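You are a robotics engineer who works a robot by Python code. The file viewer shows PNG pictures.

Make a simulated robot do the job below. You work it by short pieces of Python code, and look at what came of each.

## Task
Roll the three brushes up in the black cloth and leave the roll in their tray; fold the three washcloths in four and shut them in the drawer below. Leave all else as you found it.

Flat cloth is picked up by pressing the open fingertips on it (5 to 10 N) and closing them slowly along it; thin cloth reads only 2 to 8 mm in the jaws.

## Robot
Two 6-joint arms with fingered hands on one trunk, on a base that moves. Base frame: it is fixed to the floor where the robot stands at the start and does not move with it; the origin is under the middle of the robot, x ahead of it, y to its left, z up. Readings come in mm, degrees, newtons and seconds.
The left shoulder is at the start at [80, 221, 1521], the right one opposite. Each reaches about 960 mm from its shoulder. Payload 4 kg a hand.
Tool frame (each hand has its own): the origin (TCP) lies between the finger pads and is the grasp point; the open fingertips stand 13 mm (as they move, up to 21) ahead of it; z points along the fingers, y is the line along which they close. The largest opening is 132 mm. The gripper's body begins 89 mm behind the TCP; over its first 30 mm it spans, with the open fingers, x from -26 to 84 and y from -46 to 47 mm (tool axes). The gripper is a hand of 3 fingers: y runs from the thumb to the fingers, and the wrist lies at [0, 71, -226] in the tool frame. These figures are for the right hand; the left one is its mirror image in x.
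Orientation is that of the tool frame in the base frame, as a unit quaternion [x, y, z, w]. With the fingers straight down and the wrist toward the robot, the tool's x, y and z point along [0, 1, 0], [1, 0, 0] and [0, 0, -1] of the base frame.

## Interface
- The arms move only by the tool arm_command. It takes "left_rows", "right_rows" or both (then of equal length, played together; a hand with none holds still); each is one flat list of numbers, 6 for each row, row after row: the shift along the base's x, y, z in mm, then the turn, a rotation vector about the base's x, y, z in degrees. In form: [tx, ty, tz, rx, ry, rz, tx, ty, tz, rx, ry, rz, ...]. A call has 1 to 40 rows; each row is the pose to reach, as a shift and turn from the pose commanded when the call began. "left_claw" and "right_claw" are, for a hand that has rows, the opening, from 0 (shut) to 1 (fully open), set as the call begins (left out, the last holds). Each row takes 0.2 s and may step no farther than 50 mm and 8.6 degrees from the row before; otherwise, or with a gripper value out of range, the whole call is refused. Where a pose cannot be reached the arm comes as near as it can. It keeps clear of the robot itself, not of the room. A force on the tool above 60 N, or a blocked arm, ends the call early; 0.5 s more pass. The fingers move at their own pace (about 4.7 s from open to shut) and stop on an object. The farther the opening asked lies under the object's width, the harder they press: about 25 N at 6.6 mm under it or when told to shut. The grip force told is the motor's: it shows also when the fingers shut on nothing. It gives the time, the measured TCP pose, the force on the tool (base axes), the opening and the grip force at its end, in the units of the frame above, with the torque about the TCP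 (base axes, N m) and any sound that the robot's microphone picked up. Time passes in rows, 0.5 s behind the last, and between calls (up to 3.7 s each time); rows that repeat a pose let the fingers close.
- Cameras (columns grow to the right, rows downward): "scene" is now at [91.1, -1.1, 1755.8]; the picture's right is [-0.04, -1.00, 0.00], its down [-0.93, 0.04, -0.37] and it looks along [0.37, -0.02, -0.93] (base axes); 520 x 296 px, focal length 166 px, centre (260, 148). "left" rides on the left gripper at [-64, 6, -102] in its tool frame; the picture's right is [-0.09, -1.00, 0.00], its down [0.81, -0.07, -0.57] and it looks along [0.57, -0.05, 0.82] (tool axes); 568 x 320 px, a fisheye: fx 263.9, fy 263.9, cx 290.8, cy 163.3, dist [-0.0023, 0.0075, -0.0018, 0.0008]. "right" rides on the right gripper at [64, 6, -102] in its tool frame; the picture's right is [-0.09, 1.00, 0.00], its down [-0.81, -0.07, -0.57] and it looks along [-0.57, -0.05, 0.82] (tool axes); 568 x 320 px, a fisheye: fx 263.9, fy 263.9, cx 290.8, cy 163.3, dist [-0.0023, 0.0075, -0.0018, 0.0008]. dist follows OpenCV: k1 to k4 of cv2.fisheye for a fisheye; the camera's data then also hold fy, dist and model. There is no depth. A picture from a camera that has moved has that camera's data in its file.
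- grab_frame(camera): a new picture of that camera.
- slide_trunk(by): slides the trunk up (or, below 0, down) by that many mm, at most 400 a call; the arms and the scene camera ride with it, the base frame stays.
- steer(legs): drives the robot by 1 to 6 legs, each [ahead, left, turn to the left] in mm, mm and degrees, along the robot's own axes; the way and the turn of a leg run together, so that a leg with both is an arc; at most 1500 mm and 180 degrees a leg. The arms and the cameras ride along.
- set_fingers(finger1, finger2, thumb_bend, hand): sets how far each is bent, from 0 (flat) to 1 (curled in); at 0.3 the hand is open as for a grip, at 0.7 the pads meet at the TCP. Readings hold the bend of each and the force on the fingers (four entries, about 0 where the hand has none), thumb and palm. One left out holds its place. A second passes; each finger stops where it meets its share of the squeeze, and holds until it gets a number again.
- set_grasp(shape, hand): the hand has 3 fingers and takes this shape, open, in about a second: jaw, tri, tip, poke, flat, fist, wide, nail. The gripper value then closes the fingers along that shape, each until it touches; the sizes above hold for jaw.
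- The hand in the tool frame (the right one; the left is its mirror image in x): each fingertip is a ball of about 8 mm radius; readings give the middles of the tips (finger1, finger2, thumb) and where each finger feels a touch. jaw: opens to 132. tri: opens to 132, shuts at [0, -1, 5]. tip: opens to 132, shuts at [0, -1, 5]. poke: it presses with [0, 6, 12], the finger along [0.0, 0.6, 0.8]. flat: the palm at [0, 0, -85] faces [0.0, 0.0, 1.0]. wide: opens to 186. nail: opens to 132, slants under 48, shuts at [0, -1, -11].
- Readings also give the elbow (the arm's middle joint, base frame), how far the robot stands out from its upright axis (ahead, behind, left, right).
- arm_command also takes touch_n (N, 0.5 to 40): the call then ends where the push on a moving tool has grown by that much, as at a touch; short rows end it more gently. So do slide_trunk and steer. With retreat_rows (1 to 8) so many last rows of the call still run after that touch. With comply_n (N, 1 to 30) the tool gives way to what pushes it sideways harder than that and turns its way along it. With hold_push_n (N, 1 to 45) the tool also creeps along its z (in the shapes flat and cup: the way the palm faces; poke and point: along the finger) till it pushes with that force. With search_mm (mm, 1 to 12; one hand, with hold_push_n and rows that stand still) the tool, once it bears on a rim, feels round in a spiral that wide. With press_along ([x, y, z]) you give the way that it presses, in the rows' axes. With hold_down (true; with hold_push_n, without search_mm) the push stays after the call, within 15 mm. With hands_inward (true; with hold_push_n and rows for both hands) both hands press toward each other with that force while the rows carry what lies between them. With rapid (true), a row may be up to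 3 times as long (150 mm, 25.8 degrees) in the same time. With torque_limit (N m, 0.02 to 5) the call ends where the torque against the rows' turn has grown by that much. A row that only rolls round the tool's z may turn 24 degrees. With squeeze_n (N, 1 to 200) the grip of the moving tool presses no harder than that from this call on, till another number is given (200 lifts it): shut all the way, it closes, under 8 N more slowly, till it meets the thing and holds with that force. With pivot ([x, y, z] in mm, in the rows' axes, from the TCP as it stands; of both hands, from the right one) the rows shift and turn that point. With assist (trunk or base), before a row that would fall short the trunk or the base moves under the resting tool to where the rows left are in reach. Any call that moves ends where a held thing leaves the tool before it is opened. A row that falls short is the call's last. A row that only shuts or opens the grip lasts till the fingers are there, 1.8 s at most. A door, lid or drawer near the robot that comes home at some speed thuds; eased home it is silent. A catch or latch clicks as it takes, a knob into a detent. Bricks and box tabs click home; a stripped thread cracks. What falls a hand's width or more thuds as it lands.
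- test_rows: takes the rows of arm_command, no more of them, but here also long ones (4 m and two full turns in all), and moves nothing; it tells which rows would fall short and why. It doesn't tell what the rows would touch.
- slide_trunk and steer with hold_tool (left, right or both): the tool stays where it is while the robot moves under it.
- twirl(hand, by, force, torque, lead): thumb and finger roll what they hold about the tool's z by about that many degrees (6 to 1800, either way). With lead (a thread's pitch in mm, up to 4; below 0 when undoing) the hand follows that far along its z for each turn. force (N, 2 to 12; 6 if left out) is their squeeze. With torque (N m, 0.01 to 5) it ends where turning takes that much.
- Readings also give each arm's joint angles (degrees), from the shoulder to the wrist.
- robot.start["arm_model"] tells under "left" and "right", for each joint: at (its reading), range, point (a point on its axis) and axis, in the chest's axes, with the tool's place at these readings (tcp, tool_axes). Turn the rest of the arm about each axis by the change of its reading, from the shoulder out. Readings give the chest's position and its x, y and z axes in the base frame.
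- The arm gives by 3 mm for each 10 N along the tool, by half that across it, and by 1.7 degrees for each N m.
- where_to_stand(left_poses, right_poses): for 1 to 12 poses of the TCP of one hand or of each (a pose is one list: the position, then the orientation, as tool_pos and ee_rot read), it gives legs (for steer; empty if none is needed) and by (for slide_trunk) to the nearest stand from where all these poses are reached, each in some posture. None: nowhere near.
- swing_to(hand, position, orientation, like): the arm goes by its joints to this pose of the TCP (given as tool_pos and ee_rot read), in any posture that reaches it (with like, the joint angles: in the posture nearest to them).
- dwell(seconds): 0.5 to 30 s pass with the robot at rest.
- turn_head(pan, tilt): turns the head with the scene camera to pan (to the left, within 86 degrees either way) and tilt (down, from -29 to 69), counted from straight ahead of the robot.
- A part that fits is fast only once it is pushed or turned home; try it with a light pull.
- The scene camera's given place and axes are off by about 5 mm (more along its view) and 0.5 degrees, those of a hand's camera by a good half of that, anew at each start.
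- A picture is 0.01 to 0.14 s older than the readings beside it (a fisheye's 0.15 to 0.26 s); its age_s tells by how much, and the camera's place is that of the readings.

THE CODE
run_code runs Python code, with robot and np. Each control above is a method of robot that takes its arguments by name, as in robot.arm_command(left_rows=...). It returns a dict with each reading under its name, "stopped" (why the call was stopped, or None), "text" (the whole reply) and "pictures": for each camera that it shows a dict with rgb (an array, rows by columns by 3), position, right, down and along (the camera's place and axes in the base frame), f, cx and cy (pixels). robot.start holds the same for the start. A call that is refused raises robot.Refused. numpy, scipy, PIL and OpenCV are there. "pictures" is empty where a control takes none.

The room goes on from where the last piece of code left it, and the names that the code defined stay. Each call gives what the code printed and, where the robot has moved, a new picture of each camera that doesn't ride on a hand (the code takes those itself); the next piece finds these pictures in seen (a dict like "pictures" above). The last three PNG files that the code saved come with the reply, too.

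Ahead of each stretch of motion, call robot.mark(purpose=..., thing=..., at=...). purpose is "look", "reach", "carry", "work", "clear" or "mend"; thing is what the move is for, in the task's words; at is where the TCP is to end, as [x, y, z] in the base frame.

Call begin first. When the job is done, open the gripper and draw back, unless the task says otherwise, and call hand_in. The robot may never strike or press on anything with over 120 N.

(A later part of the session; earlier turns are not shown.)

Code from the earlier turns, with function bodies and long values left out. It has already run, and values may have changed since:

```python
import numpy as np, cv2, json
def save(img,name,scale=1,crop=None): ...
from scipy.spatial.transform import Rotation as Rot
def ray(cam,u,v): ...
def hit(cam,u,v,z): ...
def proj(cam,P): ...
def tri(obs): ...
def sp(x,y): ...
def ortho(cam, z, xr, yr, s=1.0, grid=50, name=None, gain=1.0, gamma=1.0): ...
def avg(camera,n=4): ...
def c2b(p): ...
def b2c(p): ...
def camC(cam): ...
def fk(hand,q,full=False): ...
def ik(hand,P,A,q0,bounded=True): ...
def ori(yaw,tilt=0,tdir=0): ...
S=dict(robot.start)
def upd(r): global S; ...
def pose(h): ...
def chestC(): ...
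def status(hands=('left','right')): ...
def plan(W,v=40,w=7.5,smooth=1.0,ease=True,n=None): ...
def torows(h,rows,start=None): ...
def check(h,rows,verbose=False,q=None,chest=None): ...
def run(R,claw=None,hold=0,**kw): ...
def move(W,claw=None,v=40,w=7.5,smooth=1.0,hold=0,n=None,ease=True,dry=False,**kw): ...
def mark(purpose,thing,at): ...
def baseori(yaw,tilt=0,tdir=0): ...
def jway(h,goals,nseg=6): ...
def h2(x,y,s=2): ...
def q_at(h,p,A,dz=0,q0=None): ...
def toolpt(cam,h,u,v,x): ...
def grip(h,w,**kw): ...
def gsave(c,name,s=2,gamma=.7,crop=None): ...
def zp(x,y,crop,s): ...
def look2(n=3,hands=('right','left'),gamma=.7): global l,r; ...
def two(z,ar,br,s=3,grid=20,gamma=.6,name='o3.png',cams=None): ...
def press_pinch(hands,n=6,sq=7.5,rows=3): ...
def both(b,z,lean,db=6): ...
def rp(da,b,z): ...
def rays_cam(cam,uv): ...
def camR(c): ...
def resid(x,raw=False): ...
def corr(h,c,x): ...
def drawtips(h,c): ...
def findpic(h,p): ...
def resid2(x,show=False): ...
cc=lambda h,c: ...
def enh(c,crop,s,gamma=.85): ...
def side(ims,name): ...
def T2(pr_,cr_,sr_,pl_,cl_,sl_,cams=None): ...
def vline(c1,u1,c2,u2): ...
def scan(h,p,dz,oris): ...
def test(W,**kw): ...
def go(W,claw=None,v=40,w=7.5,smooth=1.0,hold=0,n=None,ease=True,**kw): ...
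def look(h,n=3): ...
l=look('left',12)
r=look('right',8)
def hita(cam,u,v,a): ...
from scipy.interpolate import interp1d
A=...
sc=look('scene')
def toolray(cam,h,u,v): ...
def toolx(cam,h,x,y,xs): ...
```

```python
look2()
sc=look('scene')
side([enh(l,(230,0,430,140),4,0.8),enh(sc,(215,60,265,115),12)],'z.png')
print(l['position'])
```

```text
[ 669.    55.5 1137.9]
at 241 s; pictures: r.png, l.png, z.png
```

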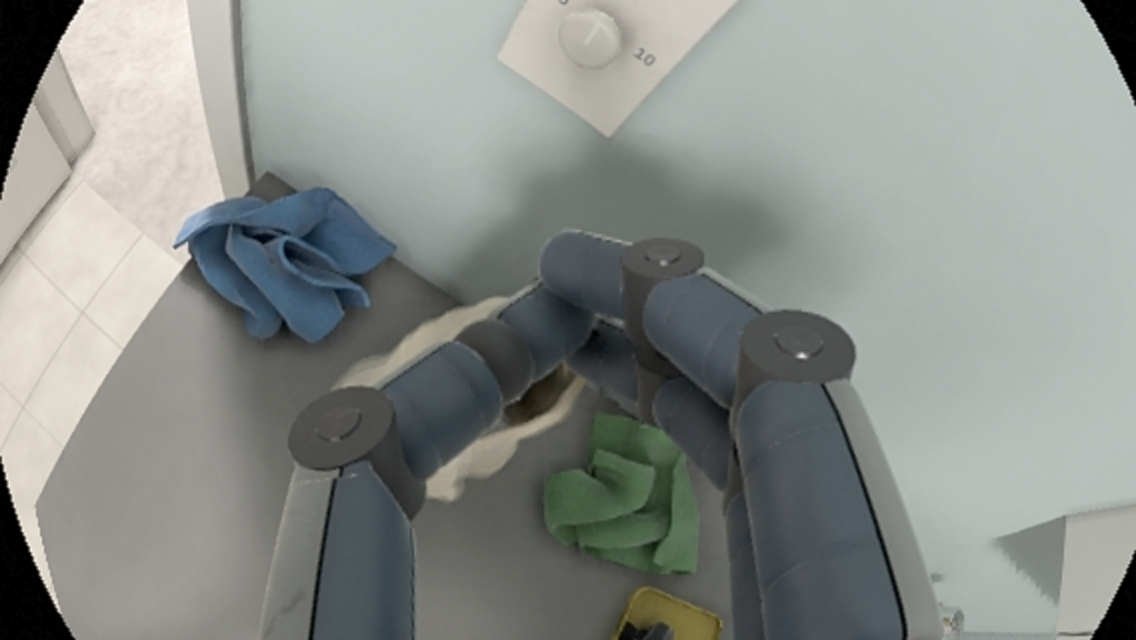

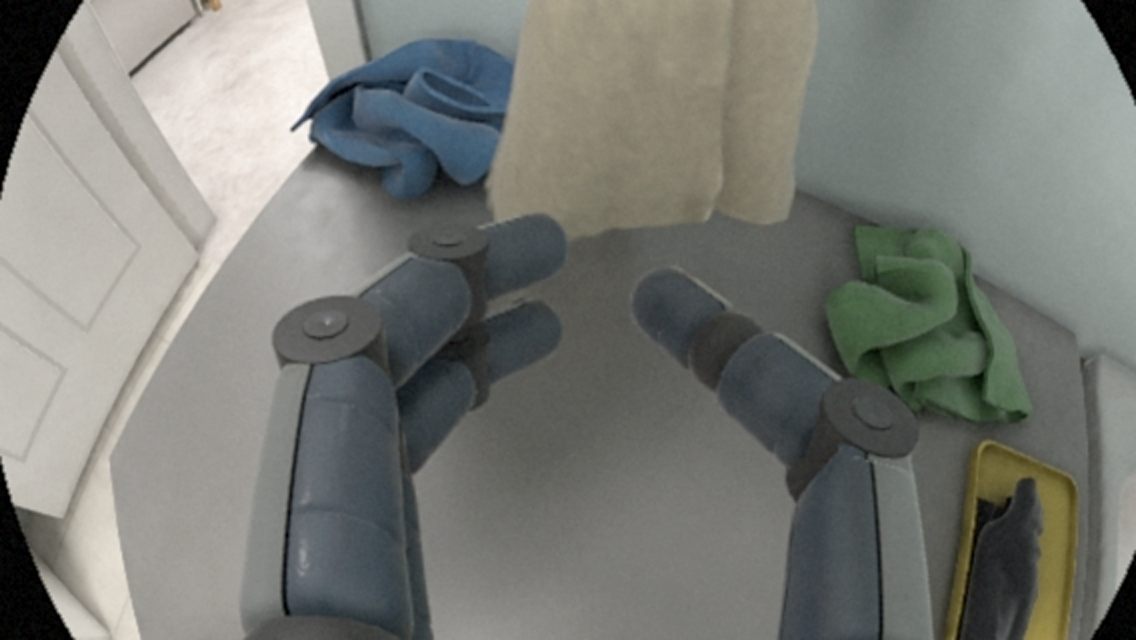

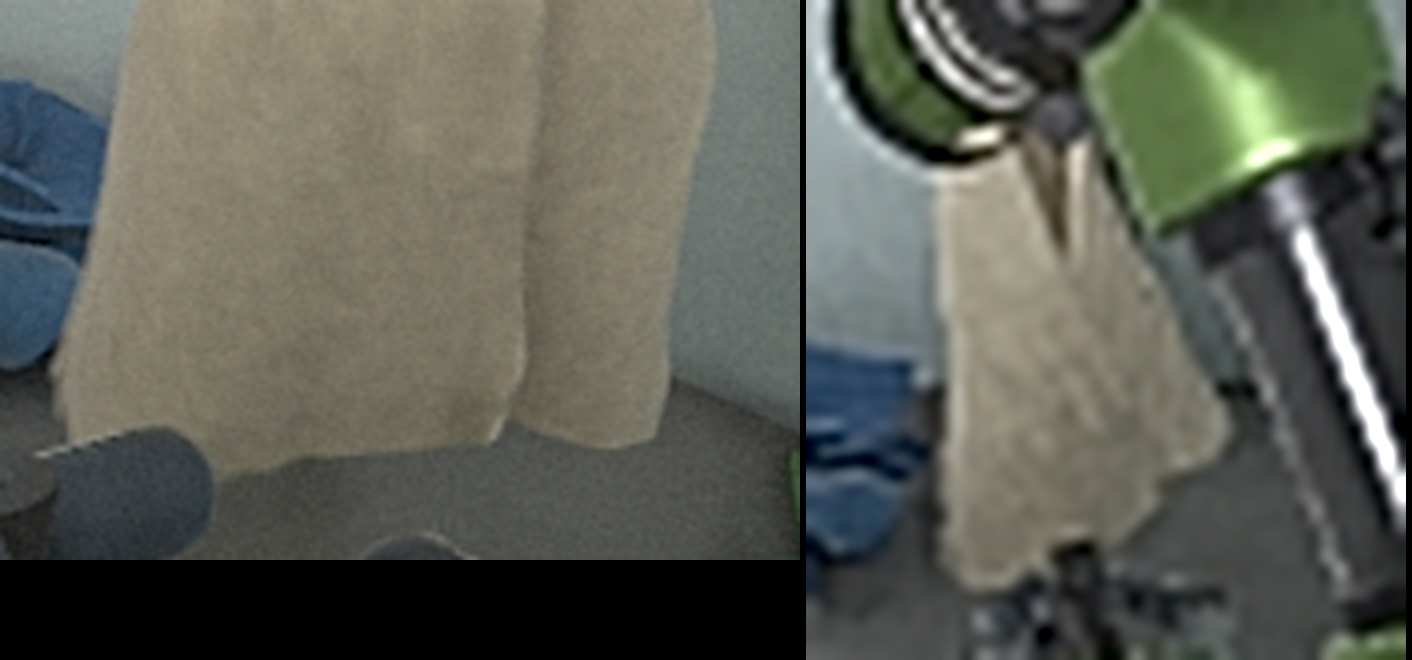

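```python
ims=[];cams=[]
for i in range(3):
    r=look('right',1); l=look('left',1); cams.append((r,l))
    ims.append(np.vstack([enh(r,(200,190,300,265),5,0.7),enh(l,(320,40,420,130),5,0.7)]))
side(ims,'z.png')
```

```text
at 245 s; pictures: z.png
```

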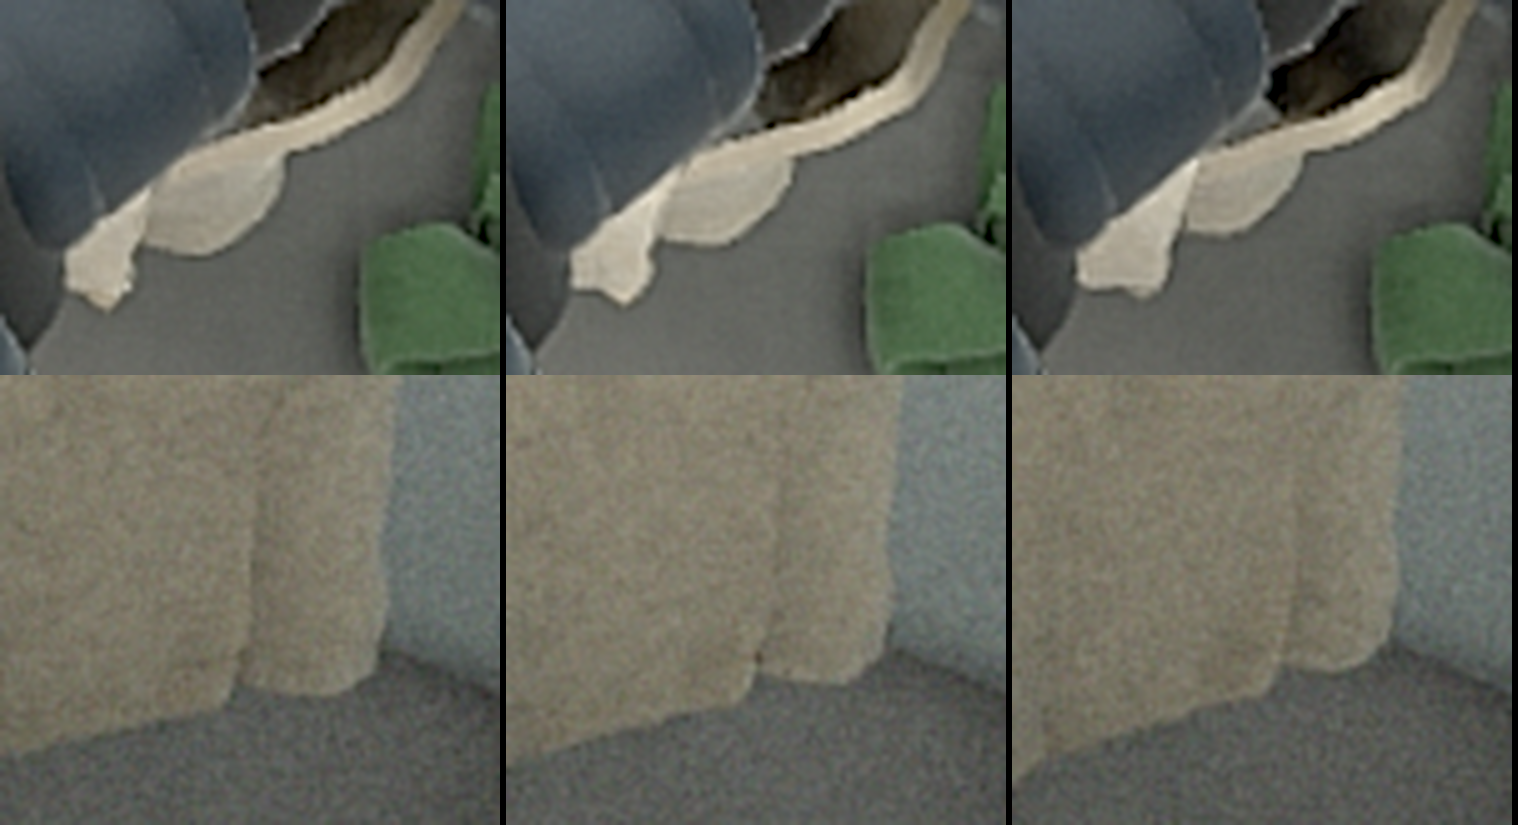

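```python
def T2(k,pr,pl):
    r,l=cams[k]
    res=tri([(r,*zp(*pr,(200,190),5)),(l,*zp(pl[0],pl[1]-375,(320,40),5))])
    return res
print(T2(0,(110,307),(220,707)))
print(T2(1,(120,303),(238,700)))
print(T2(2,(135,297),(255,692)))
print('inner',T2(0,(200,253),(320,695)),T2(0,(150,245),(245,690)),T2(0,(270,200),(380,660)))
print('hem',T2(0,(70,285),(100,730)),T2(2,(70,288),(100,735)))
r,l=cams[1]
for x,y in [(150,260),(155,215),(170,175)]:
    print('edge',[np.round(hit(r,*zp(x,y,(200,190),5),z)) for z in (1000,1050,1100)])
for x,y in [(255,620),(265,500),(270,400)]:
    print('edgeL',[np.round(hita(l,*zp(x,y-375,(320,40),5),a)) for a in (810,830)])
```

```text
(array([819.5,  34.4, 981.2]), [1.2, 1.2])
(array([821.9,  32.2, 981.8]), [1.5, 1.5])
(array([825.4,  29.4, 981.6]), [1.2, 1.2])
inner (array([848. ,  14.4, 964.7]), [1.4, 1.4]) (array([842.9,  28.5, 963.5]), [1.6, 1.6]) (array([874.9,   0.3, 954.9]), [1.1, 1.1])
hem (array([820.2,  47.9, 965.6]), [2.2, 2.2]) (array([819.4,  47.6, 965.3]), [2.3, 2.3])
edge [array([ 834.,   36., 1000.]), array([ 828.,   46., 1050.]), array([ 822.,   56., 1100.])]
edge [array([ 846.,   40., 1000.]), array([ 838.,   50., 1050.]), array([ 830.,   59., 1100.])]
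edge [array([ 857.,   41., 1000.]), array([ 848.,   51., 1050.]), array([ 838.,   60., 1100.])]
edgeL [array([ 810.,   36., 1011.]), array([830.,  33., 993.])]
edgeL [array([ 810.,   41., 1032.]), array([ 830.,   39., 1017.])]
edgeL [array([ 810.,   45., 1047.]), array([ 830.,   44., 1034.])]
at 245 s; pictures: none, as the robot has not moved
```

```python
def thumbpose(T,A,w): return np.array(T,float)+A[:,1]*(w/2+8)-4*A[:,2]
for az,tilt in [(48,80),(45,75),(45,68),(40,75),(52,70)]:
    A=ori(90+az,tilt,az)
    W={'left':[(thumbpose((800,0,990),A,28),A),(thumbpose((833,6,980),A,28),A),(thumbpose((835,48,988),A,28),A),(thumbpose((836,52,998),A,28),A)]}
    rows,txt=test(W,v=25,w=7)
    print(az,tilt,str(txt)[:300])
```

```text
48 80 ['left hand would fall short: row 4, 5, 6, 7, 8, 9, 10 (row 4: joint 6 at its end (1 is at the shoulder); short by 9.0 mm and 4.0 degrees; another posture of the arm reaches the last pose; with assist the robot looks for a place from which the rows are in reach)']
45 75 ['left hand would fall short: row 4, 5, 6, 7, 8, 9 (row 4: joint 6 at its end (1 is at the shoulder); short by 14.0 mm and 5.0 degrees; another posture of the arm reaches the last pose; with assist the robot looks for a place from which the rows are in reach)']
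45 68 ['left hand would fall short: row 4, 5, 6, 7, 8, 9 (row 4: joint 6 at its end (1 is at the shoulder); short by 6.0 mm and 2.0 degrees; another posture of the arm reaches the last pose; with assist the robot looks for a place from which the rows are in reach)']
40 75 ['left hand would fall short: row 4, 5, 6, 7, 8, 9 (row 4: joint 6 at its end (1 is at the shoulder); short by 13.0 mm and 4.0 degrees; another posture of the arm reaches the last pose; with assist the robot looks for a place from which the rows are in reach)']
52 70 ['left hand would fall short: row 4, 5, 6, 7, 8, 9, 10 (row 4: joint 6 at its end (1 is at the shoulder); short by 4.0 mm and 1.0 degrees; another posture of the arm reaches the last pose; with assist the robot looks for a place from which the rows are in reach)']
at 247 s; pictures: scene
```

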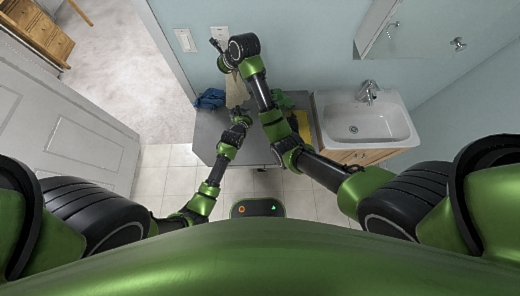

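```python
am=robot.start['arm_model']
print(am['left'].keys() if isinstance(am['left'],dict) else type(am['left']))
import json
print(str(am['left'])[:1800])
for az,tilt in [(48,80),(45,68)]:
    A=ori(90+az,tilt,az)
    W={'left':[(thumbpose((800,0,990),A,28),A),(thumbpose((833,6,980),A,28),A),(thumbpose((835,48,988),A,28),A),(thumbpose((836,52,998),A,28),A)]}
    R=plan(W,v=25,w=7)
    print(check('left',R['left'],True))
```

```text
dict_keys(['at', 'range', 'point', 'axis', 'slides', 'tcp', 'tool_axes'])
{'at': [37.22, -4.87, 0.0, 84.41, -24.65, -111.3, -39.72], 'range': [[-107.0, 107.0], [-66.0, 124.0], [0.0, 0.0], [2.0, 147.0], [-164.0, 164.0], [-115.0, 115.0], [-172.0, 172.0]], 'point': [[77.3, 219.7, 104.0], [77.5, 219.7, 0.4], [70.0, 214.1, -111.7], [82.9, 223.6, -376.4], [163.2, 284.6, -433.4], [345.4, 423.0, -475.2], [300.5, 423.1, -529.0]], 'axis': [[-0.0017, -0.0007, 1.0], [0.6049, -0.7963, 0.0004], [0.0, 0.0, 0.0], [0.6049, -0.7963, 0.0004], [-0.7834, -0.595, 0.1797], [0.4902, -0.7692, -0.4099], [0.6406, -0.001, 0.7679]], 'slides': [False, False, False, False, False, False, False], 'tcp': [275.3, 423.2, -701.0], 'tool_axes': [[0.0007, 1.0, 0.0007], [1.0, -0.0007, 0.0029], [0.0029, 0.0007, -1.0]]}
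   [ 734.    59.9 1027.6] [-25.7  -6.1   0.  100.7  -7.5 -24.7 115.5] 0.0
   [ 743.9   49.8 1019.9] [-30.2  -2.6   0.   93.8 -35.9 -23.8 142.6] 0.0
   [ 753.7   39.7 1012.1] [-33.8   1.9   0.   85.5 -60.4 -27.3 166.3] 0.0
   [ 763.6   29.6 1004.4] [-35.8   6.5   0.   79.2 -66.9 -32.9 172. ] 13.2
   [774.   20.1 996.7] [-36.8  10.7   0.   73.9 -67.8 -37.5 172. ] 31.9
   [788.8  15.6 989.3] [-36.5  14.1   0.   69.2 -68.3 -38.9 172. ] 45.2
   [804.4  20.6 984.5] [-35.   16.    0.   66.3 -68.3 -37.6 172. ] 50.2
   [814.   36.3 984.6] [-32.9  16.1   0.   66.  -68.5 -35.7 172. ] 48.4
   [816.1  57.  990.7] [-30.9  14.8   0.   67.8 -69.1 -34.6 172. ] 43.2
   [817.   63.8 998.7] [-30.4  14.4   0.   69.  -69.6 -34.6 172. ] 39.4
(50.2, array([-30.4,  14.4,   0. ,  69. , -69.6, -34.6, 172. ]))
   [ 735.3   58.8 1026.8] [-25.7  -5.7   0.  100.6  -7.3 -25.6 116.3] 0.0
   [ 747.8   46.5 1017.3] [-30.1  -1.2   0.   93.6 -32.4 -26.2 141.9] 0.0
   [ 760.3   34.1 1007.8] [-33.6   4.1   0.   85.1 -52.3 -30.2 162.7] 0.0
   [773.3  22.6 998.5] [-35.4   9.6   0.   77.2 -60.4 -35.3 172. ] 7.3
   [789.7  17.1 990.2] [-35.   13.8   0.   72.  -59.8 -37.  172. ] 19.4
   [805.6  22.1 985.3] [-33.5  15.9   0.   68.6 -59.7 -35.9 172. ] 23.3
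   [814.8  37.7 985.5] [-31.5  16.    0.   68.1 -60.  -34.  172. ] 20.8
   [816.9  58.2 991.5] [-29.7  14.8   0.   69.9 -60.7 -33.  172. ] 15.2
   [817.8  64.9 999.5] [-29.2  14.4   0.   71.1 -61.1 -33.1 172. ] 11.4
(23.3, array([-29.2,  14.4,   0. ,  71.1, -61.1, -33.1, 172. ]))
at 247 s; pictures: none, as the robot has not moved
```

```python
np.set_printoptions(suppress=True,precision=1,linewidth=150)
def sols(h,p,A,chest=None,n=24):
    cp,cA=chest or chestC(); out=[]; rng=np.random.default_rng(0)
    q0=np.array(S[h+'_joint angles'],float)
    for i in range(n):
        q=q0.copy(); q[4]=rng.uniform(-160,160); q[5]=rng.uniform(-100,100); q[6]=rng.uniform(-160,160)
        q,e=ik(h,cA.T@(np.array(p,float)-cp),cA.T@A,q)
        if e<1 and not any(np.abs(q-o).max()<3 for o in out): out.append(q)
    return out
A=ori(138,80,48)
print('pinch',sols('left',thumbpose((835,48,988),A,28),A))
for p,A in [((700,150,1150),ori(0,75,0)),((700,150,1150),ori(30,75,0)),((560,150,870),ori(0,45,0)),((560,150,870),ori(20,45,0)),((750,150,950),ori(0,60,0))]:
    print(p,sols('left',p,A))
```

```text
pinch [array([ -32.9,   21.1,    0. ,   49.1, -101.5,  -41. , -152. ]), array([-32.9,  21.1,   0. ,  49.2,  78.5,  41. ,  27.9])]
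(700, 150, 1150) [array([-10.3,  -9.2,   0. , 129.1,  -5.8, -85.3,   8.9])]
(700, 150, 1150) [array([ -3.4, -10.8,   0. , 128.9,  17. , -78.7,  23.1]), array([  -3.4,  -10.8,    0. ,  128.9, -163. ,   78.7, -156.9])]
(560, 150, 870) [array([-12.4, -20. ,   0. , 104.5,  -1.1, -79.6,  12.4])]
(560, 150, 870) [array([ -6.8, -21. ,   0. , 104.7,  12.2, -75.8,  19.4])]
(750, 150, 950) [array([ -7.9,  -0. ,   0. ,  93.6,  -2.8, -73.8,   8.1])]
at 247 s; pictures: none, as the robot has not moved
```

```python
def rollz(A,d): return A@Rot.from_euler('z',d,degrees=True).as_matrix()
q0=np.array(S['left_joint angles'],float)
for az in (45,52):
  for tilt in (50,58,66):
    for ro in (-15,0,15):
        A=rollz(ori(90+az,tilt,az),ro)
        W={'left':[(thumbpose((800,0,990),A,28),A),(thumbpose((833,6,980),A,28),A),(thumbpose((835,48,988),A,28),A)]}
        R=plan(W,v=25,w=7); e,q=check('left',R['left'])
        if e<1: print(az,tilt,ro,q,'knuckle',A@[0,-39,-57],'joint',A@[0,-22,-27],'fingers',A@[12,44,1],A@[-12,44,1])
```

```text
45 50 0 [-26.2  16.    0.   75.4 -34.2 -38.2 158.6] knuckle [ -3.3 -58.5  36.6] joint [  0.9 -30.2  17.4] fingers [-36.   26.2  -9.8] [-25.1  37.1   8.5]
45 50 15 [-24.7  17.2   0.   76.8 -19.2 -45.2 134.2] knuckle [ -8.8 -62.1  28.9] joint [ -2.2 -32.2  13. ] fingers [-31.8  32.7  -0.8] [-16.9  38.8  17. ]
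45 58 15 [-27.   16.2   0.   74.1 -31.8 -40.4 140.9] knuckle [-11.3 -64.6  21.6] joint [ -3.3 -33.4   9.5] fingers [-31.7  32.8  -0.7] [-18.6  37.1  19. ]
45 66 15 [-29.1  16.    0.   69.9 -47.  -36.7 150.6] knuckle [-13.1 -66.4  14. ] joint [ -4.1 -34.1   5.8] fingers [-31.7  32.8  -0.6] [-20.6  35.1  20.6]
52 50 15 [-26.5  19.9   0.   72.9 -27.9 -47.6 146. ] knuckle [ -1.2 -62.7  28.9] joint [  1.8 -32.3  13. ] fingers [-35.5  28.6  -0.8] [-21.5  36.5  17. ]
52 58 15 [-28.9  19.6   0.   69.3 -40.5 -44.5 152.8] knuckle [ -3.4 -65.5  21.6] joint [  0.8 -33.5   9.5] fingers [-35.5  28.7  -0.7] [-23.   34.5  19. ]
52 66 15 [-30.9  20.    0.   64.2 -54.7 -42.4 161.5] knuckle [ -4.9 -67.5  14. ] joint [  0.1 -34.3   5.8] fingers [-35.4  28.7  -0.6] [-24.7  32.3  20.6]
at 247 s; pictures: none, as the robot has not moved
```

```python
AP=rollz(ori(136,56,46),7)
mark('mend','beige washcloth',list(thumbpose((836,52,998),AP,28)))
go({'left':[(thumbpose((797,2,990),AP,28),AP),(thumbpose((831,5,981),AP,28),AP)]},claw={'left':28},v=25,w=7)
status(['left'])
look2(n=1)
```

```text
NOTE: ["left joints allow a turn about the tool's z of: [120.0, 0.0]"]
left p [814.8  18.1 986. ] y [-0.67, 0.74, 0.1] z [0.57, 0.6, -0.56] F [ 3.7 -2.7 -0.7] w 27.5 gf 0.0 ff [0.0, 0.1, 0.0, 0.0, 0.0, 0.0] q [-32.3, 19.5, 0.0, 68.0, -44.4, -40.1, 162.3]
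t 248.6 stopped None chest [ 136.1  -18.6 1515.4]
at 249 s; pictures: scene, r.png, l.png
```

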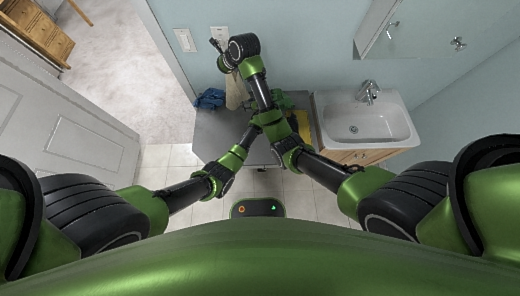

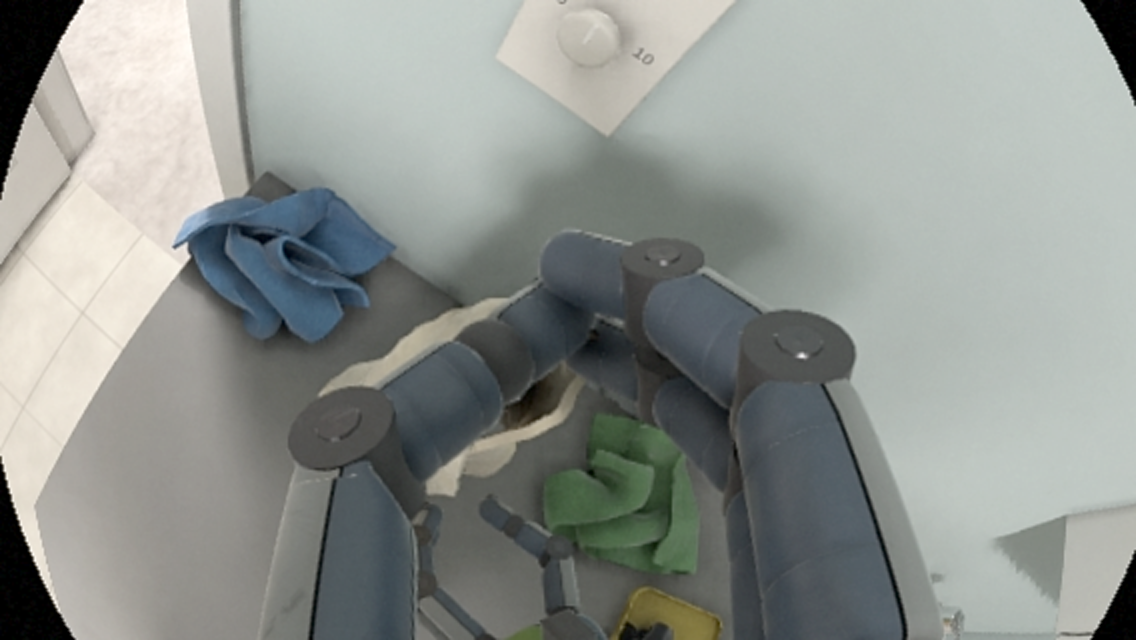

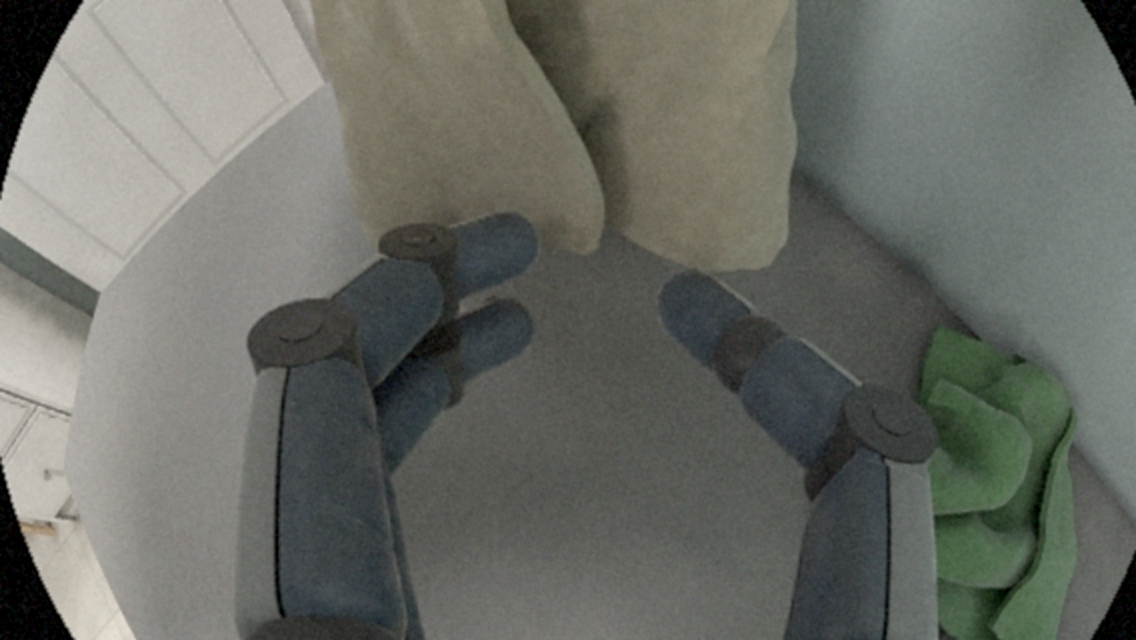

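```python
ims=[];cams=[]
for i in range(3):
    r=look('right',1); l=look('left',1); cams.append((r,l))
    ims.append(np.vstack([enh(r,(195,205,275,280),6,0.7),enh(l,(250,40,346,150),5,0.6)]))
side(ims,'z.png')
print(proj(r,np.array([831,5,981.])),proj(l,np.array([822,32,981.])))
```

```text
[243.7 253.9] [288.5 127.9]
at 250 s; pictures: z.png
```

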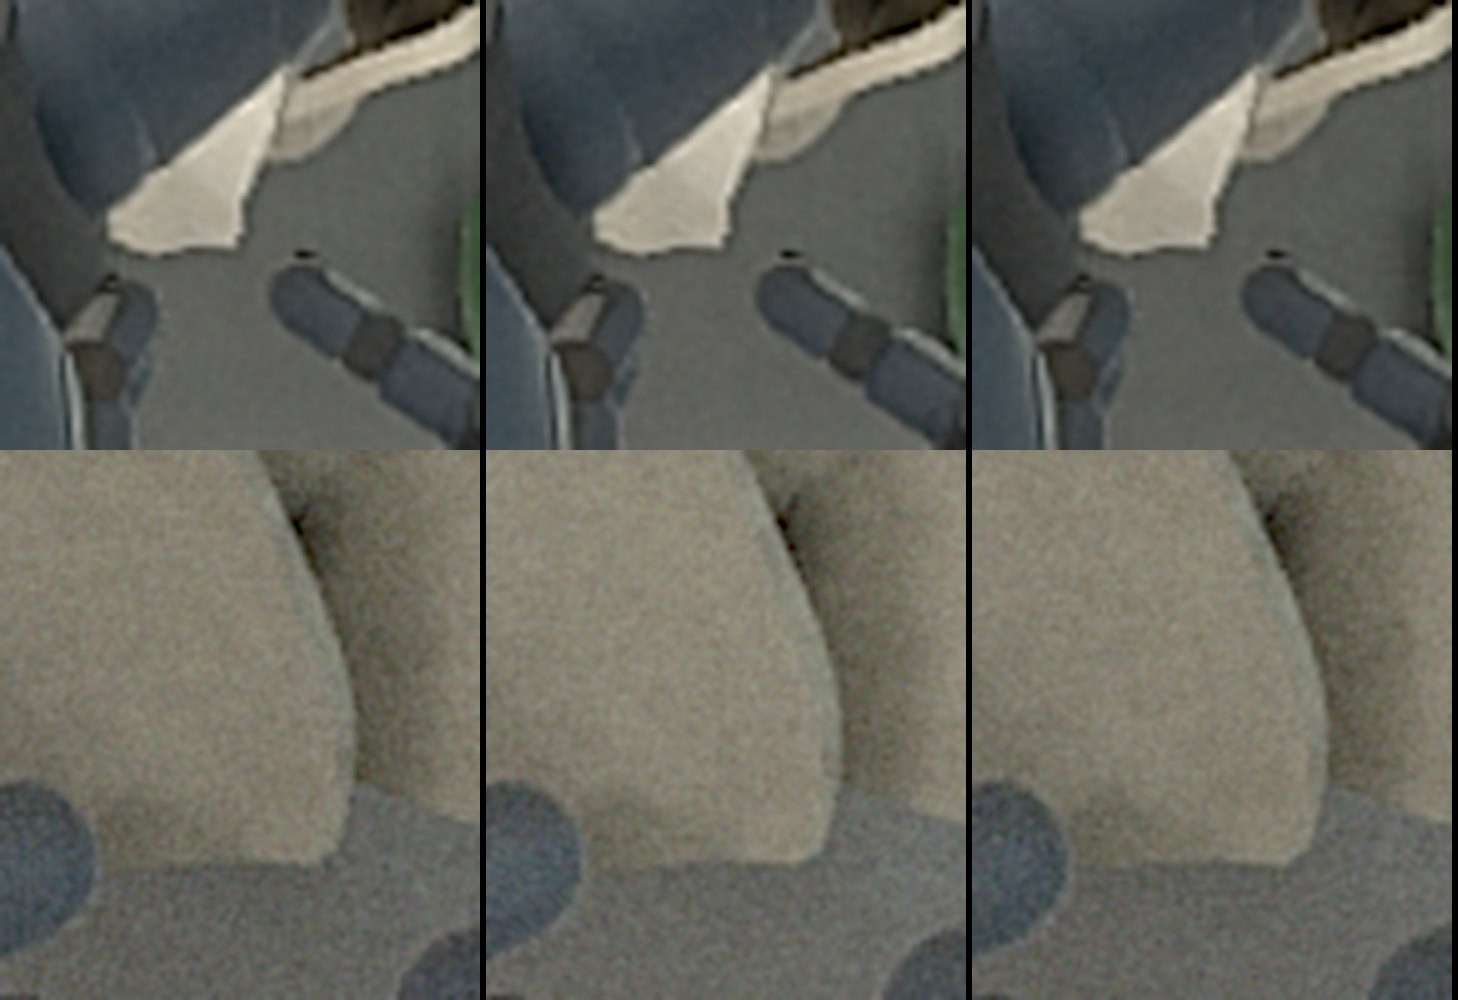

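```python
r,l=cams[0]
def curve_tri(c1,pts1,c2,pts2):
    pts2=np.array(pts2); t=np.linspace(0,len(pts2)-1,40*len(pts2)); ci=interp1d(range(len(pts2)),pts2,axis=0)(t)
    for p in pts1:
        best=min((tri([(c1,*p),(c2,*q)]) for q in ci),key=lambda x:sum(x[1]))
        print(np.round(best[0]),best[1])
R_=lambda x,y: zp(x,y,(195,205),6); L_=lambda x,y: zp(x,y-450,(250,40),5)
print(tri([(r,*R_(238,245)),(l,*L_(322,860))]))
curve_tri(l,[L_(345,820),L_(355,750),L_(345,660),L_(305,560),L_(258,455)],r,[R_(238,245),R_(243,205),R_(265,160),R_(280,120),R_(288,70)])
print('hem')
curve_tri(r,[R_(190,248),R_(150,255),R_(115,240)],l,[L_(322,860),L_(250,858),L_(100,866),L_(-200,870)])
print('inner')
curve_tri(r,[R_(270,160),R_(300,160),R_(345,128)],l,[L_(355,785),L_(480,822),h2(700,270),h2(770,262),h2(788,230)])
```

```text
(array([833.8,  24. , 983.3]), [1.2, 1.2])
[836.  25. 987.] [0.0, 0.0]
[840.  28. 992.] [0.0, 0.0]
[ 841.   31. 1002.] [0.0, 0.0]
[ 838.   33. 1016.] [0.0, 0.0]
[ 835.   36. 1029.] [0.0, 0.0]
hem
[829.  32. 979.] [0.0, 0.0]
[823.  39. 976.] [0.0, 0.0]
[823.  47. 967.] [0.0, 0.0]
inner
[865.  16. 936.] [0.1, 0.1]
[868.  10. 942.] [0.0, 0.0]
[883.   1. 937.] [0.0, 0.0]
at 250 s; pictures: none, as the robot has not moved
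```

```python
go({'left':[(thumbpose((848,4,982),AP,40),AP),(thumbpose((851,28,985),AP,44),AP),(thumbpose((845,50,992),AP,44),AP)]},claw={'left':44},v=10,w=7)
status(['left'])
look2(n=1)
```

```text
NOTE: ["left joints allow a turn about the tool's z of: [150.0, -10.0]"]
left p [822.9  70.  997.2] y [-0.67, 0.74, 0.1] z [0.58, 0.6, -0.56] F [ 4.4 -3.8 -1.5] w 43.2 gf 0.0 ff [0.0, 0.1, 0.0, 0.1, 0.0, 0.1] q [-26.6, 15.9, 0.0, 74.8, -36.9, -38.4, 152.3]
t 252.1 stopped None chest [ 135.8  -18.3 1515.4]
at 253 s; pictures: scene, r.png, l.png
```

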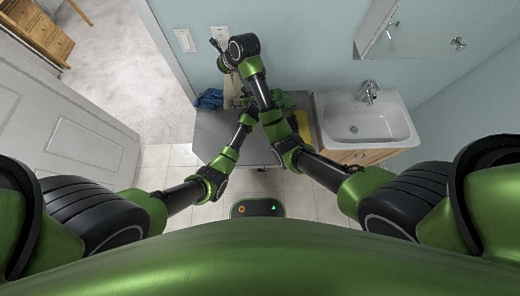

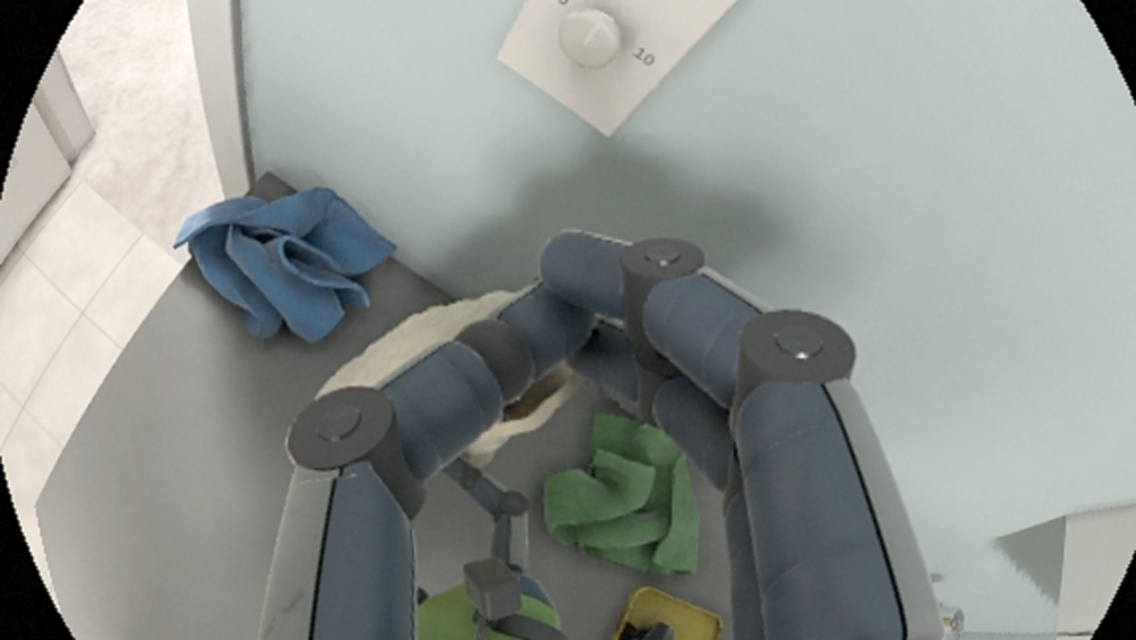

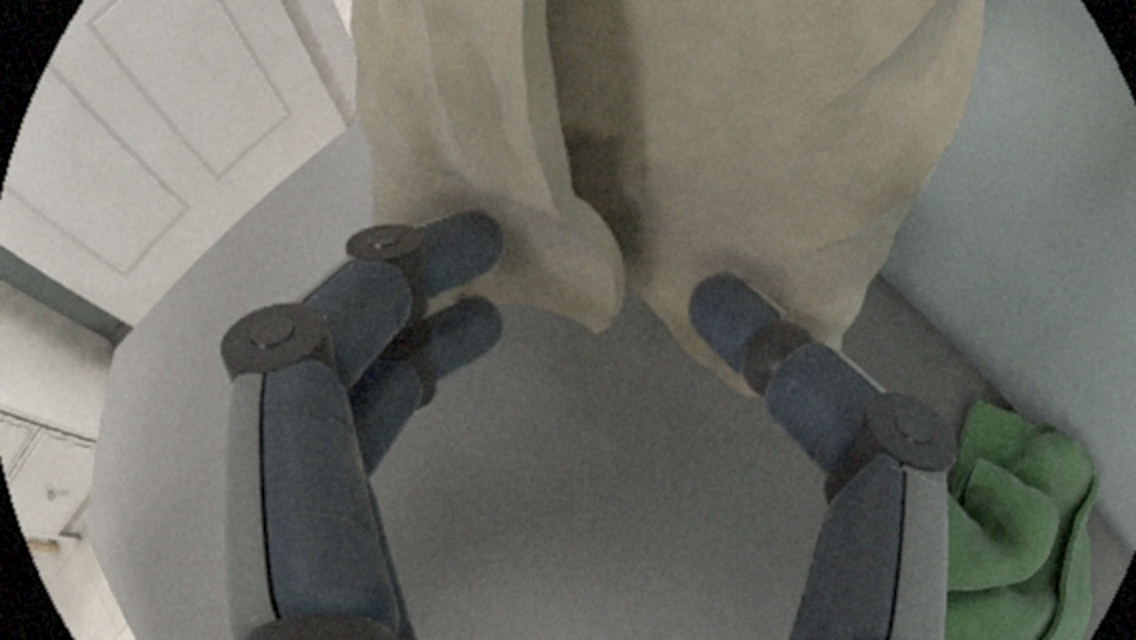

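```python
look2(n=2)
p,A=pose('left')
def onsphere(cam,u,v,c,R):
    o=np.array(cam['position']); d=ray(cam,u,v); d=d/np.linalg.norm(d)
    bq=d@(o-c); disc=bq*bq-((o-c)@(o-c)-R*R)
    return [o+d*(-bq+s*np.sqrt(disc)) for s in (-1,1)] if disc>0 else []
apex=pose('right')[0]
for R in (262,268,274):
    print(R,[(np.round(P),np.round(A.T@(P-p))) for P in onsphere(l,*h2(598,330),apex,R)])
sc=look('scene')
side([enh(r,(195,195,275,280),8,0.7),enh(sc,(215,75,265,125),14)],'z.png')
```

```text
Traceback (most recent call last):
  File "code117", line 9, in <module>
    print(R,[(np.round(P),np.round(A.T@(P-p))) for P in onsphere(l,*h2(598,330),apex,R)])
                                                        ~~~~~~~~^^^^^^^^^^^^^^^^^^^^^^^
  File "code117", line 6, in onsphere
    return [o+d*(-bq+s*np.sqrt(disc)) for s in (-1,1)] if disc>0 else []
                                                          ^^^^^^
ValueError: The truth value of an array with more than one element is ambiguous. Use a.any() or a.all()
at 253 s; pictures: r.png, l.png
```

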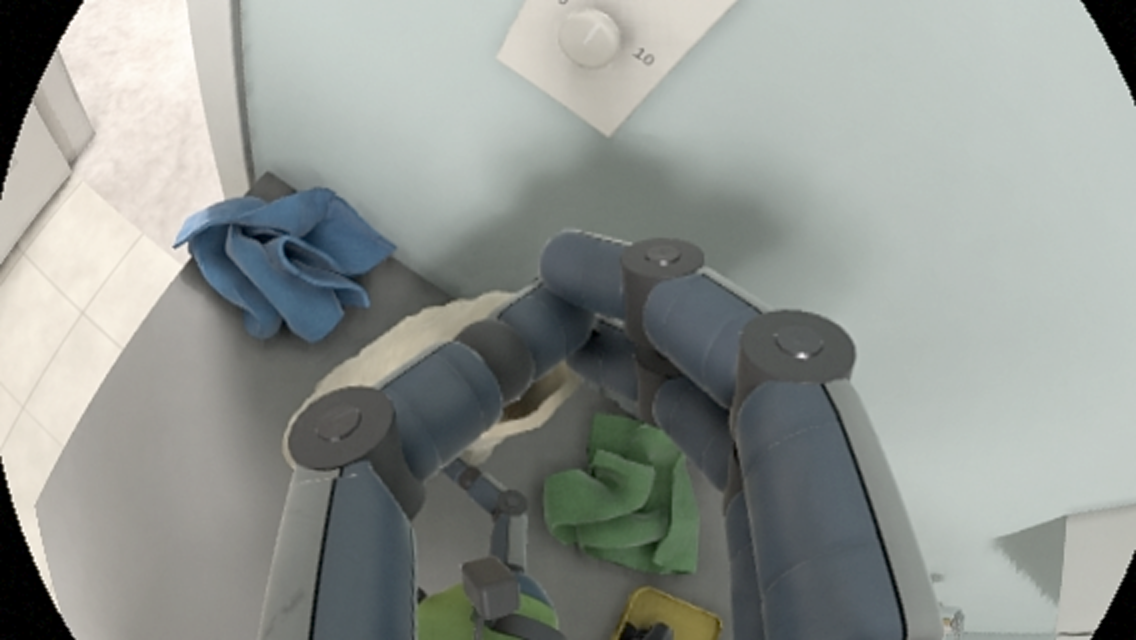

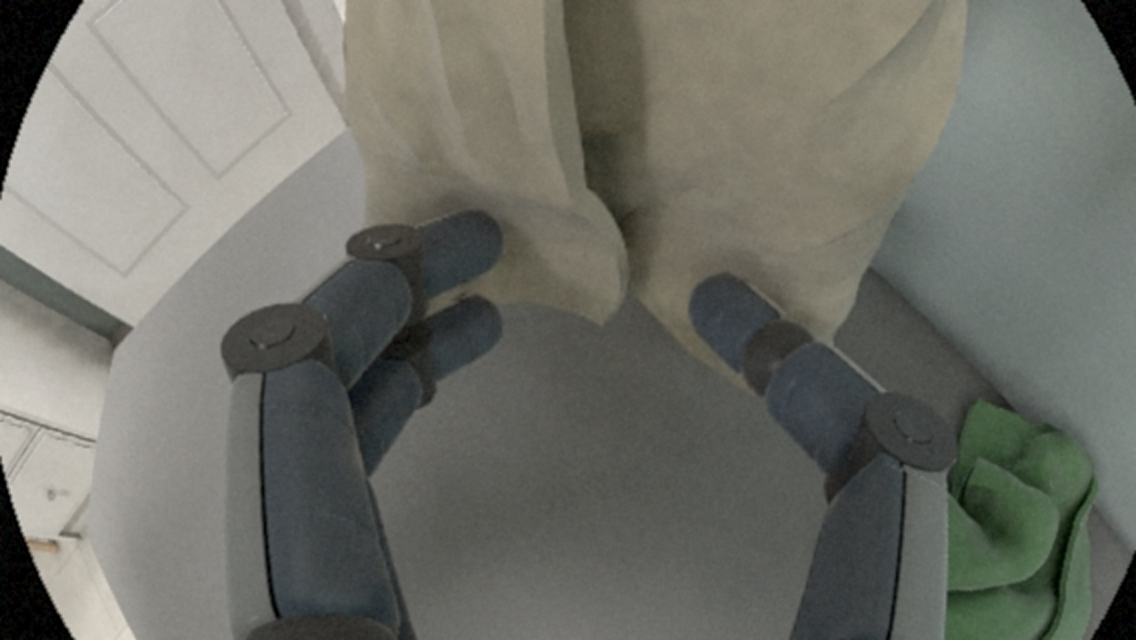

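```python
def rayd(cam,u,v):
    d=ray(cam,u,v)
    if isinstance(d,tuple): d=d[-1]
    d=np.ravel(d); return d/np.linalg.norm(d)
def onsphere(cam,u,v,c,R):
    o=np.array(cam['position']); d=rayd(cam,u,v)
    bq=d@(o-c); disc=bq*bq-((o-c)@(o-c)-R*R)
    return [o+d*(-bq+s*np.sqrt(disc)) for s in (-1,1)] if disc>0 else []
for R in (262,268,274):
    print(R,[(np.round(P),np.round(A.T@(P-p))) for P in onsphere(l,*h2(603,325),apex,R)])
for R in (240,):
    print(R,[(np.round(P),np.round(A.T@(P-p))) for P in onsphere(l,*h2(600,200),apex,R)])
sc=look('scene')
side([enh(r,(195,195,275,280),8,0.7),enh(sc,(215,75,265,125),14)],'z.png')
```

```text
262 [(array([ 698.,  -44., 1419.]), array([-253.,   41., -375.])), (array([824.,  68., 984.]), array([11., -3.,  7.]))]
268 [(array([ 696.,  -46., 1425.]), array([-257.,   42., -381.])), (array([826.,  70., 978.]), array([15., -4., 12.]))]
274 [(array([ 694.,  -47., 1431.]), array([-261.,   42., -386.])), (array([828.,  72., 972.]), array([18., -4., 18.]))]
240 [(array([ 678.,  -67., 1326.]), array([-160.,   28., -349.])), (array([ 840.,   86., 1005.]), array([-20.,   1.,  15.]))]
at 253 s; pictures: z.png
```

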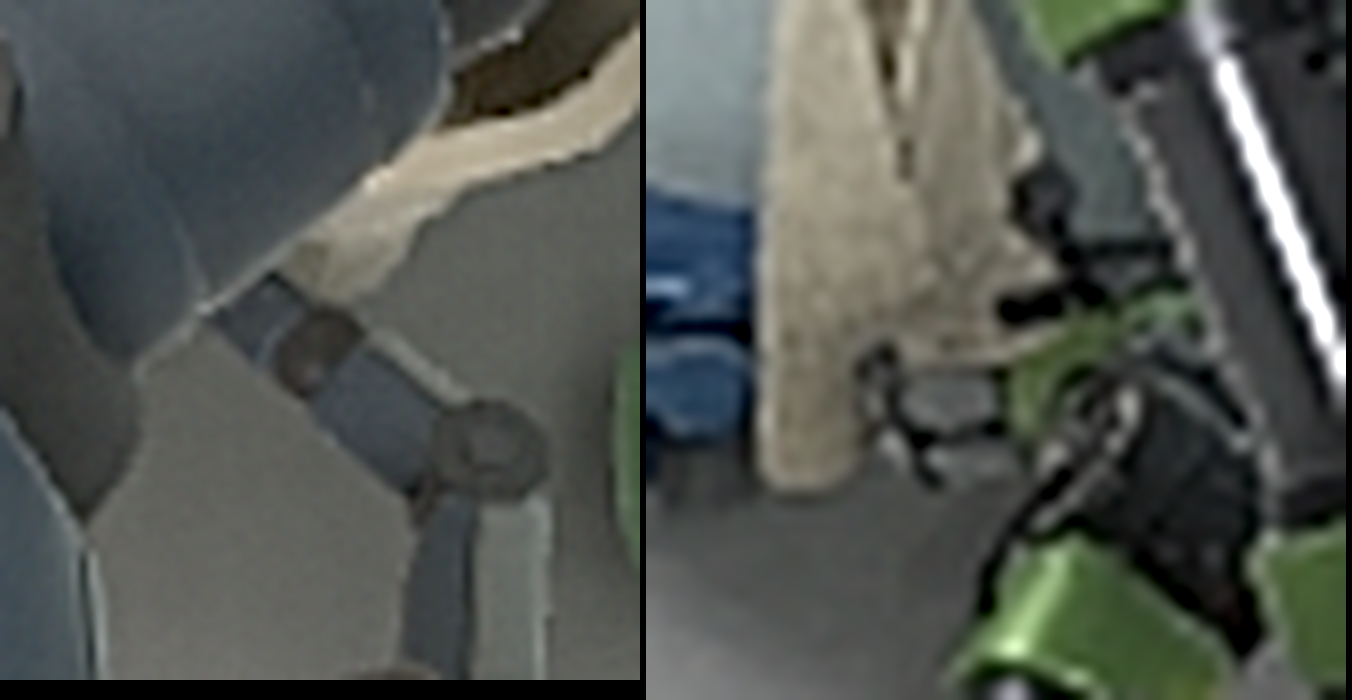

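```python
print(S['left_bend'],S['left_fingertips'])
res=upd(robot.set_fingers(finger1=0.18,finger2=0.18,hand='left'))
print(S['left_bend'],S['left_fingertips'])
look2(n=1)
```

```text
[0.57, 0.57, 0.57] [[-12.0, 30.1, 6.7], [11.5, 30.6, 5.7], [0.4, -31.4, 4.3]]
[0.52, 0.52, 0.57] [[-12.1, 38.2, 4.9], [11.6, 38.7, 4.7], [0.4, -31.4, 4.3]]
at 255 s; pictures: scene, r.png, l.png
```

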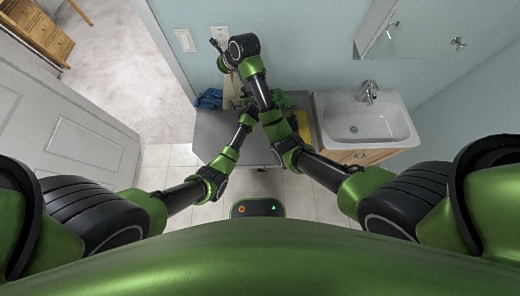

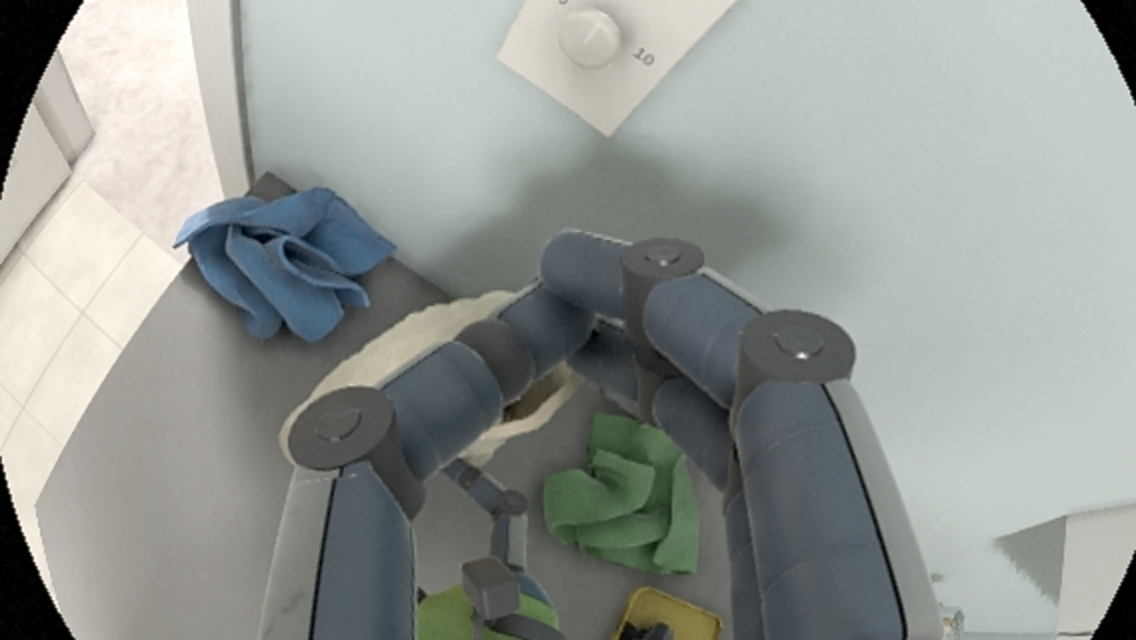

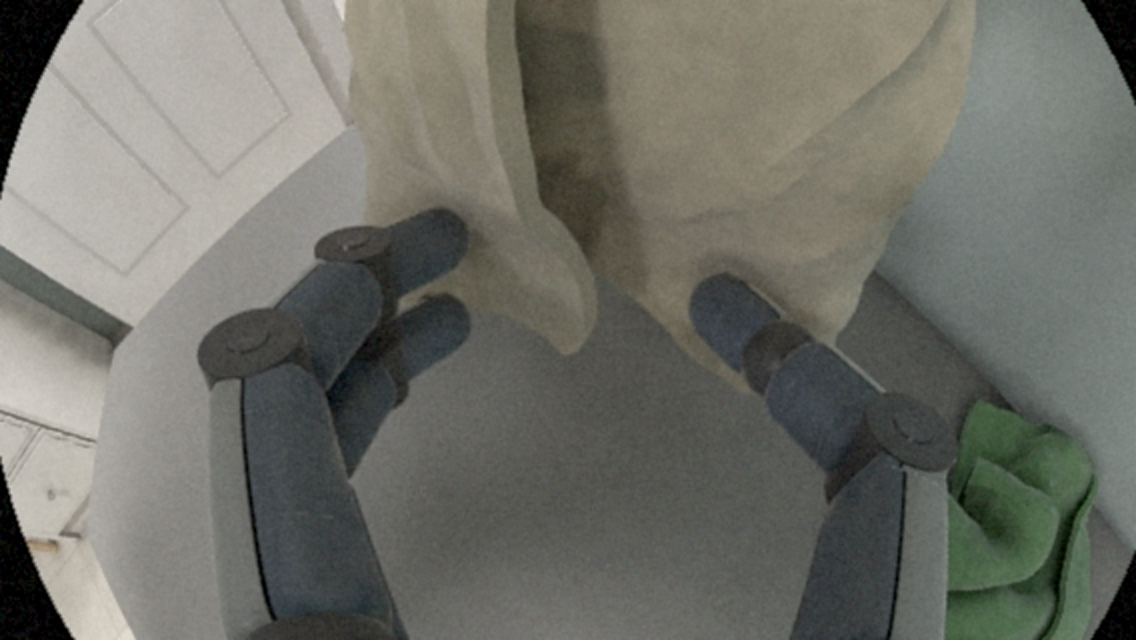

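```python
look2(n=1)
print(l['pose'])
```

```text
(array([823. ,  69.9, 997.3]), array([[-0.5, -0.7,  0.6],
       [-0.3,  0.7,  0.6],
       [-0.8,  0.1, -0.6]]))
at 255 s; pictures: r.png, l.png
```

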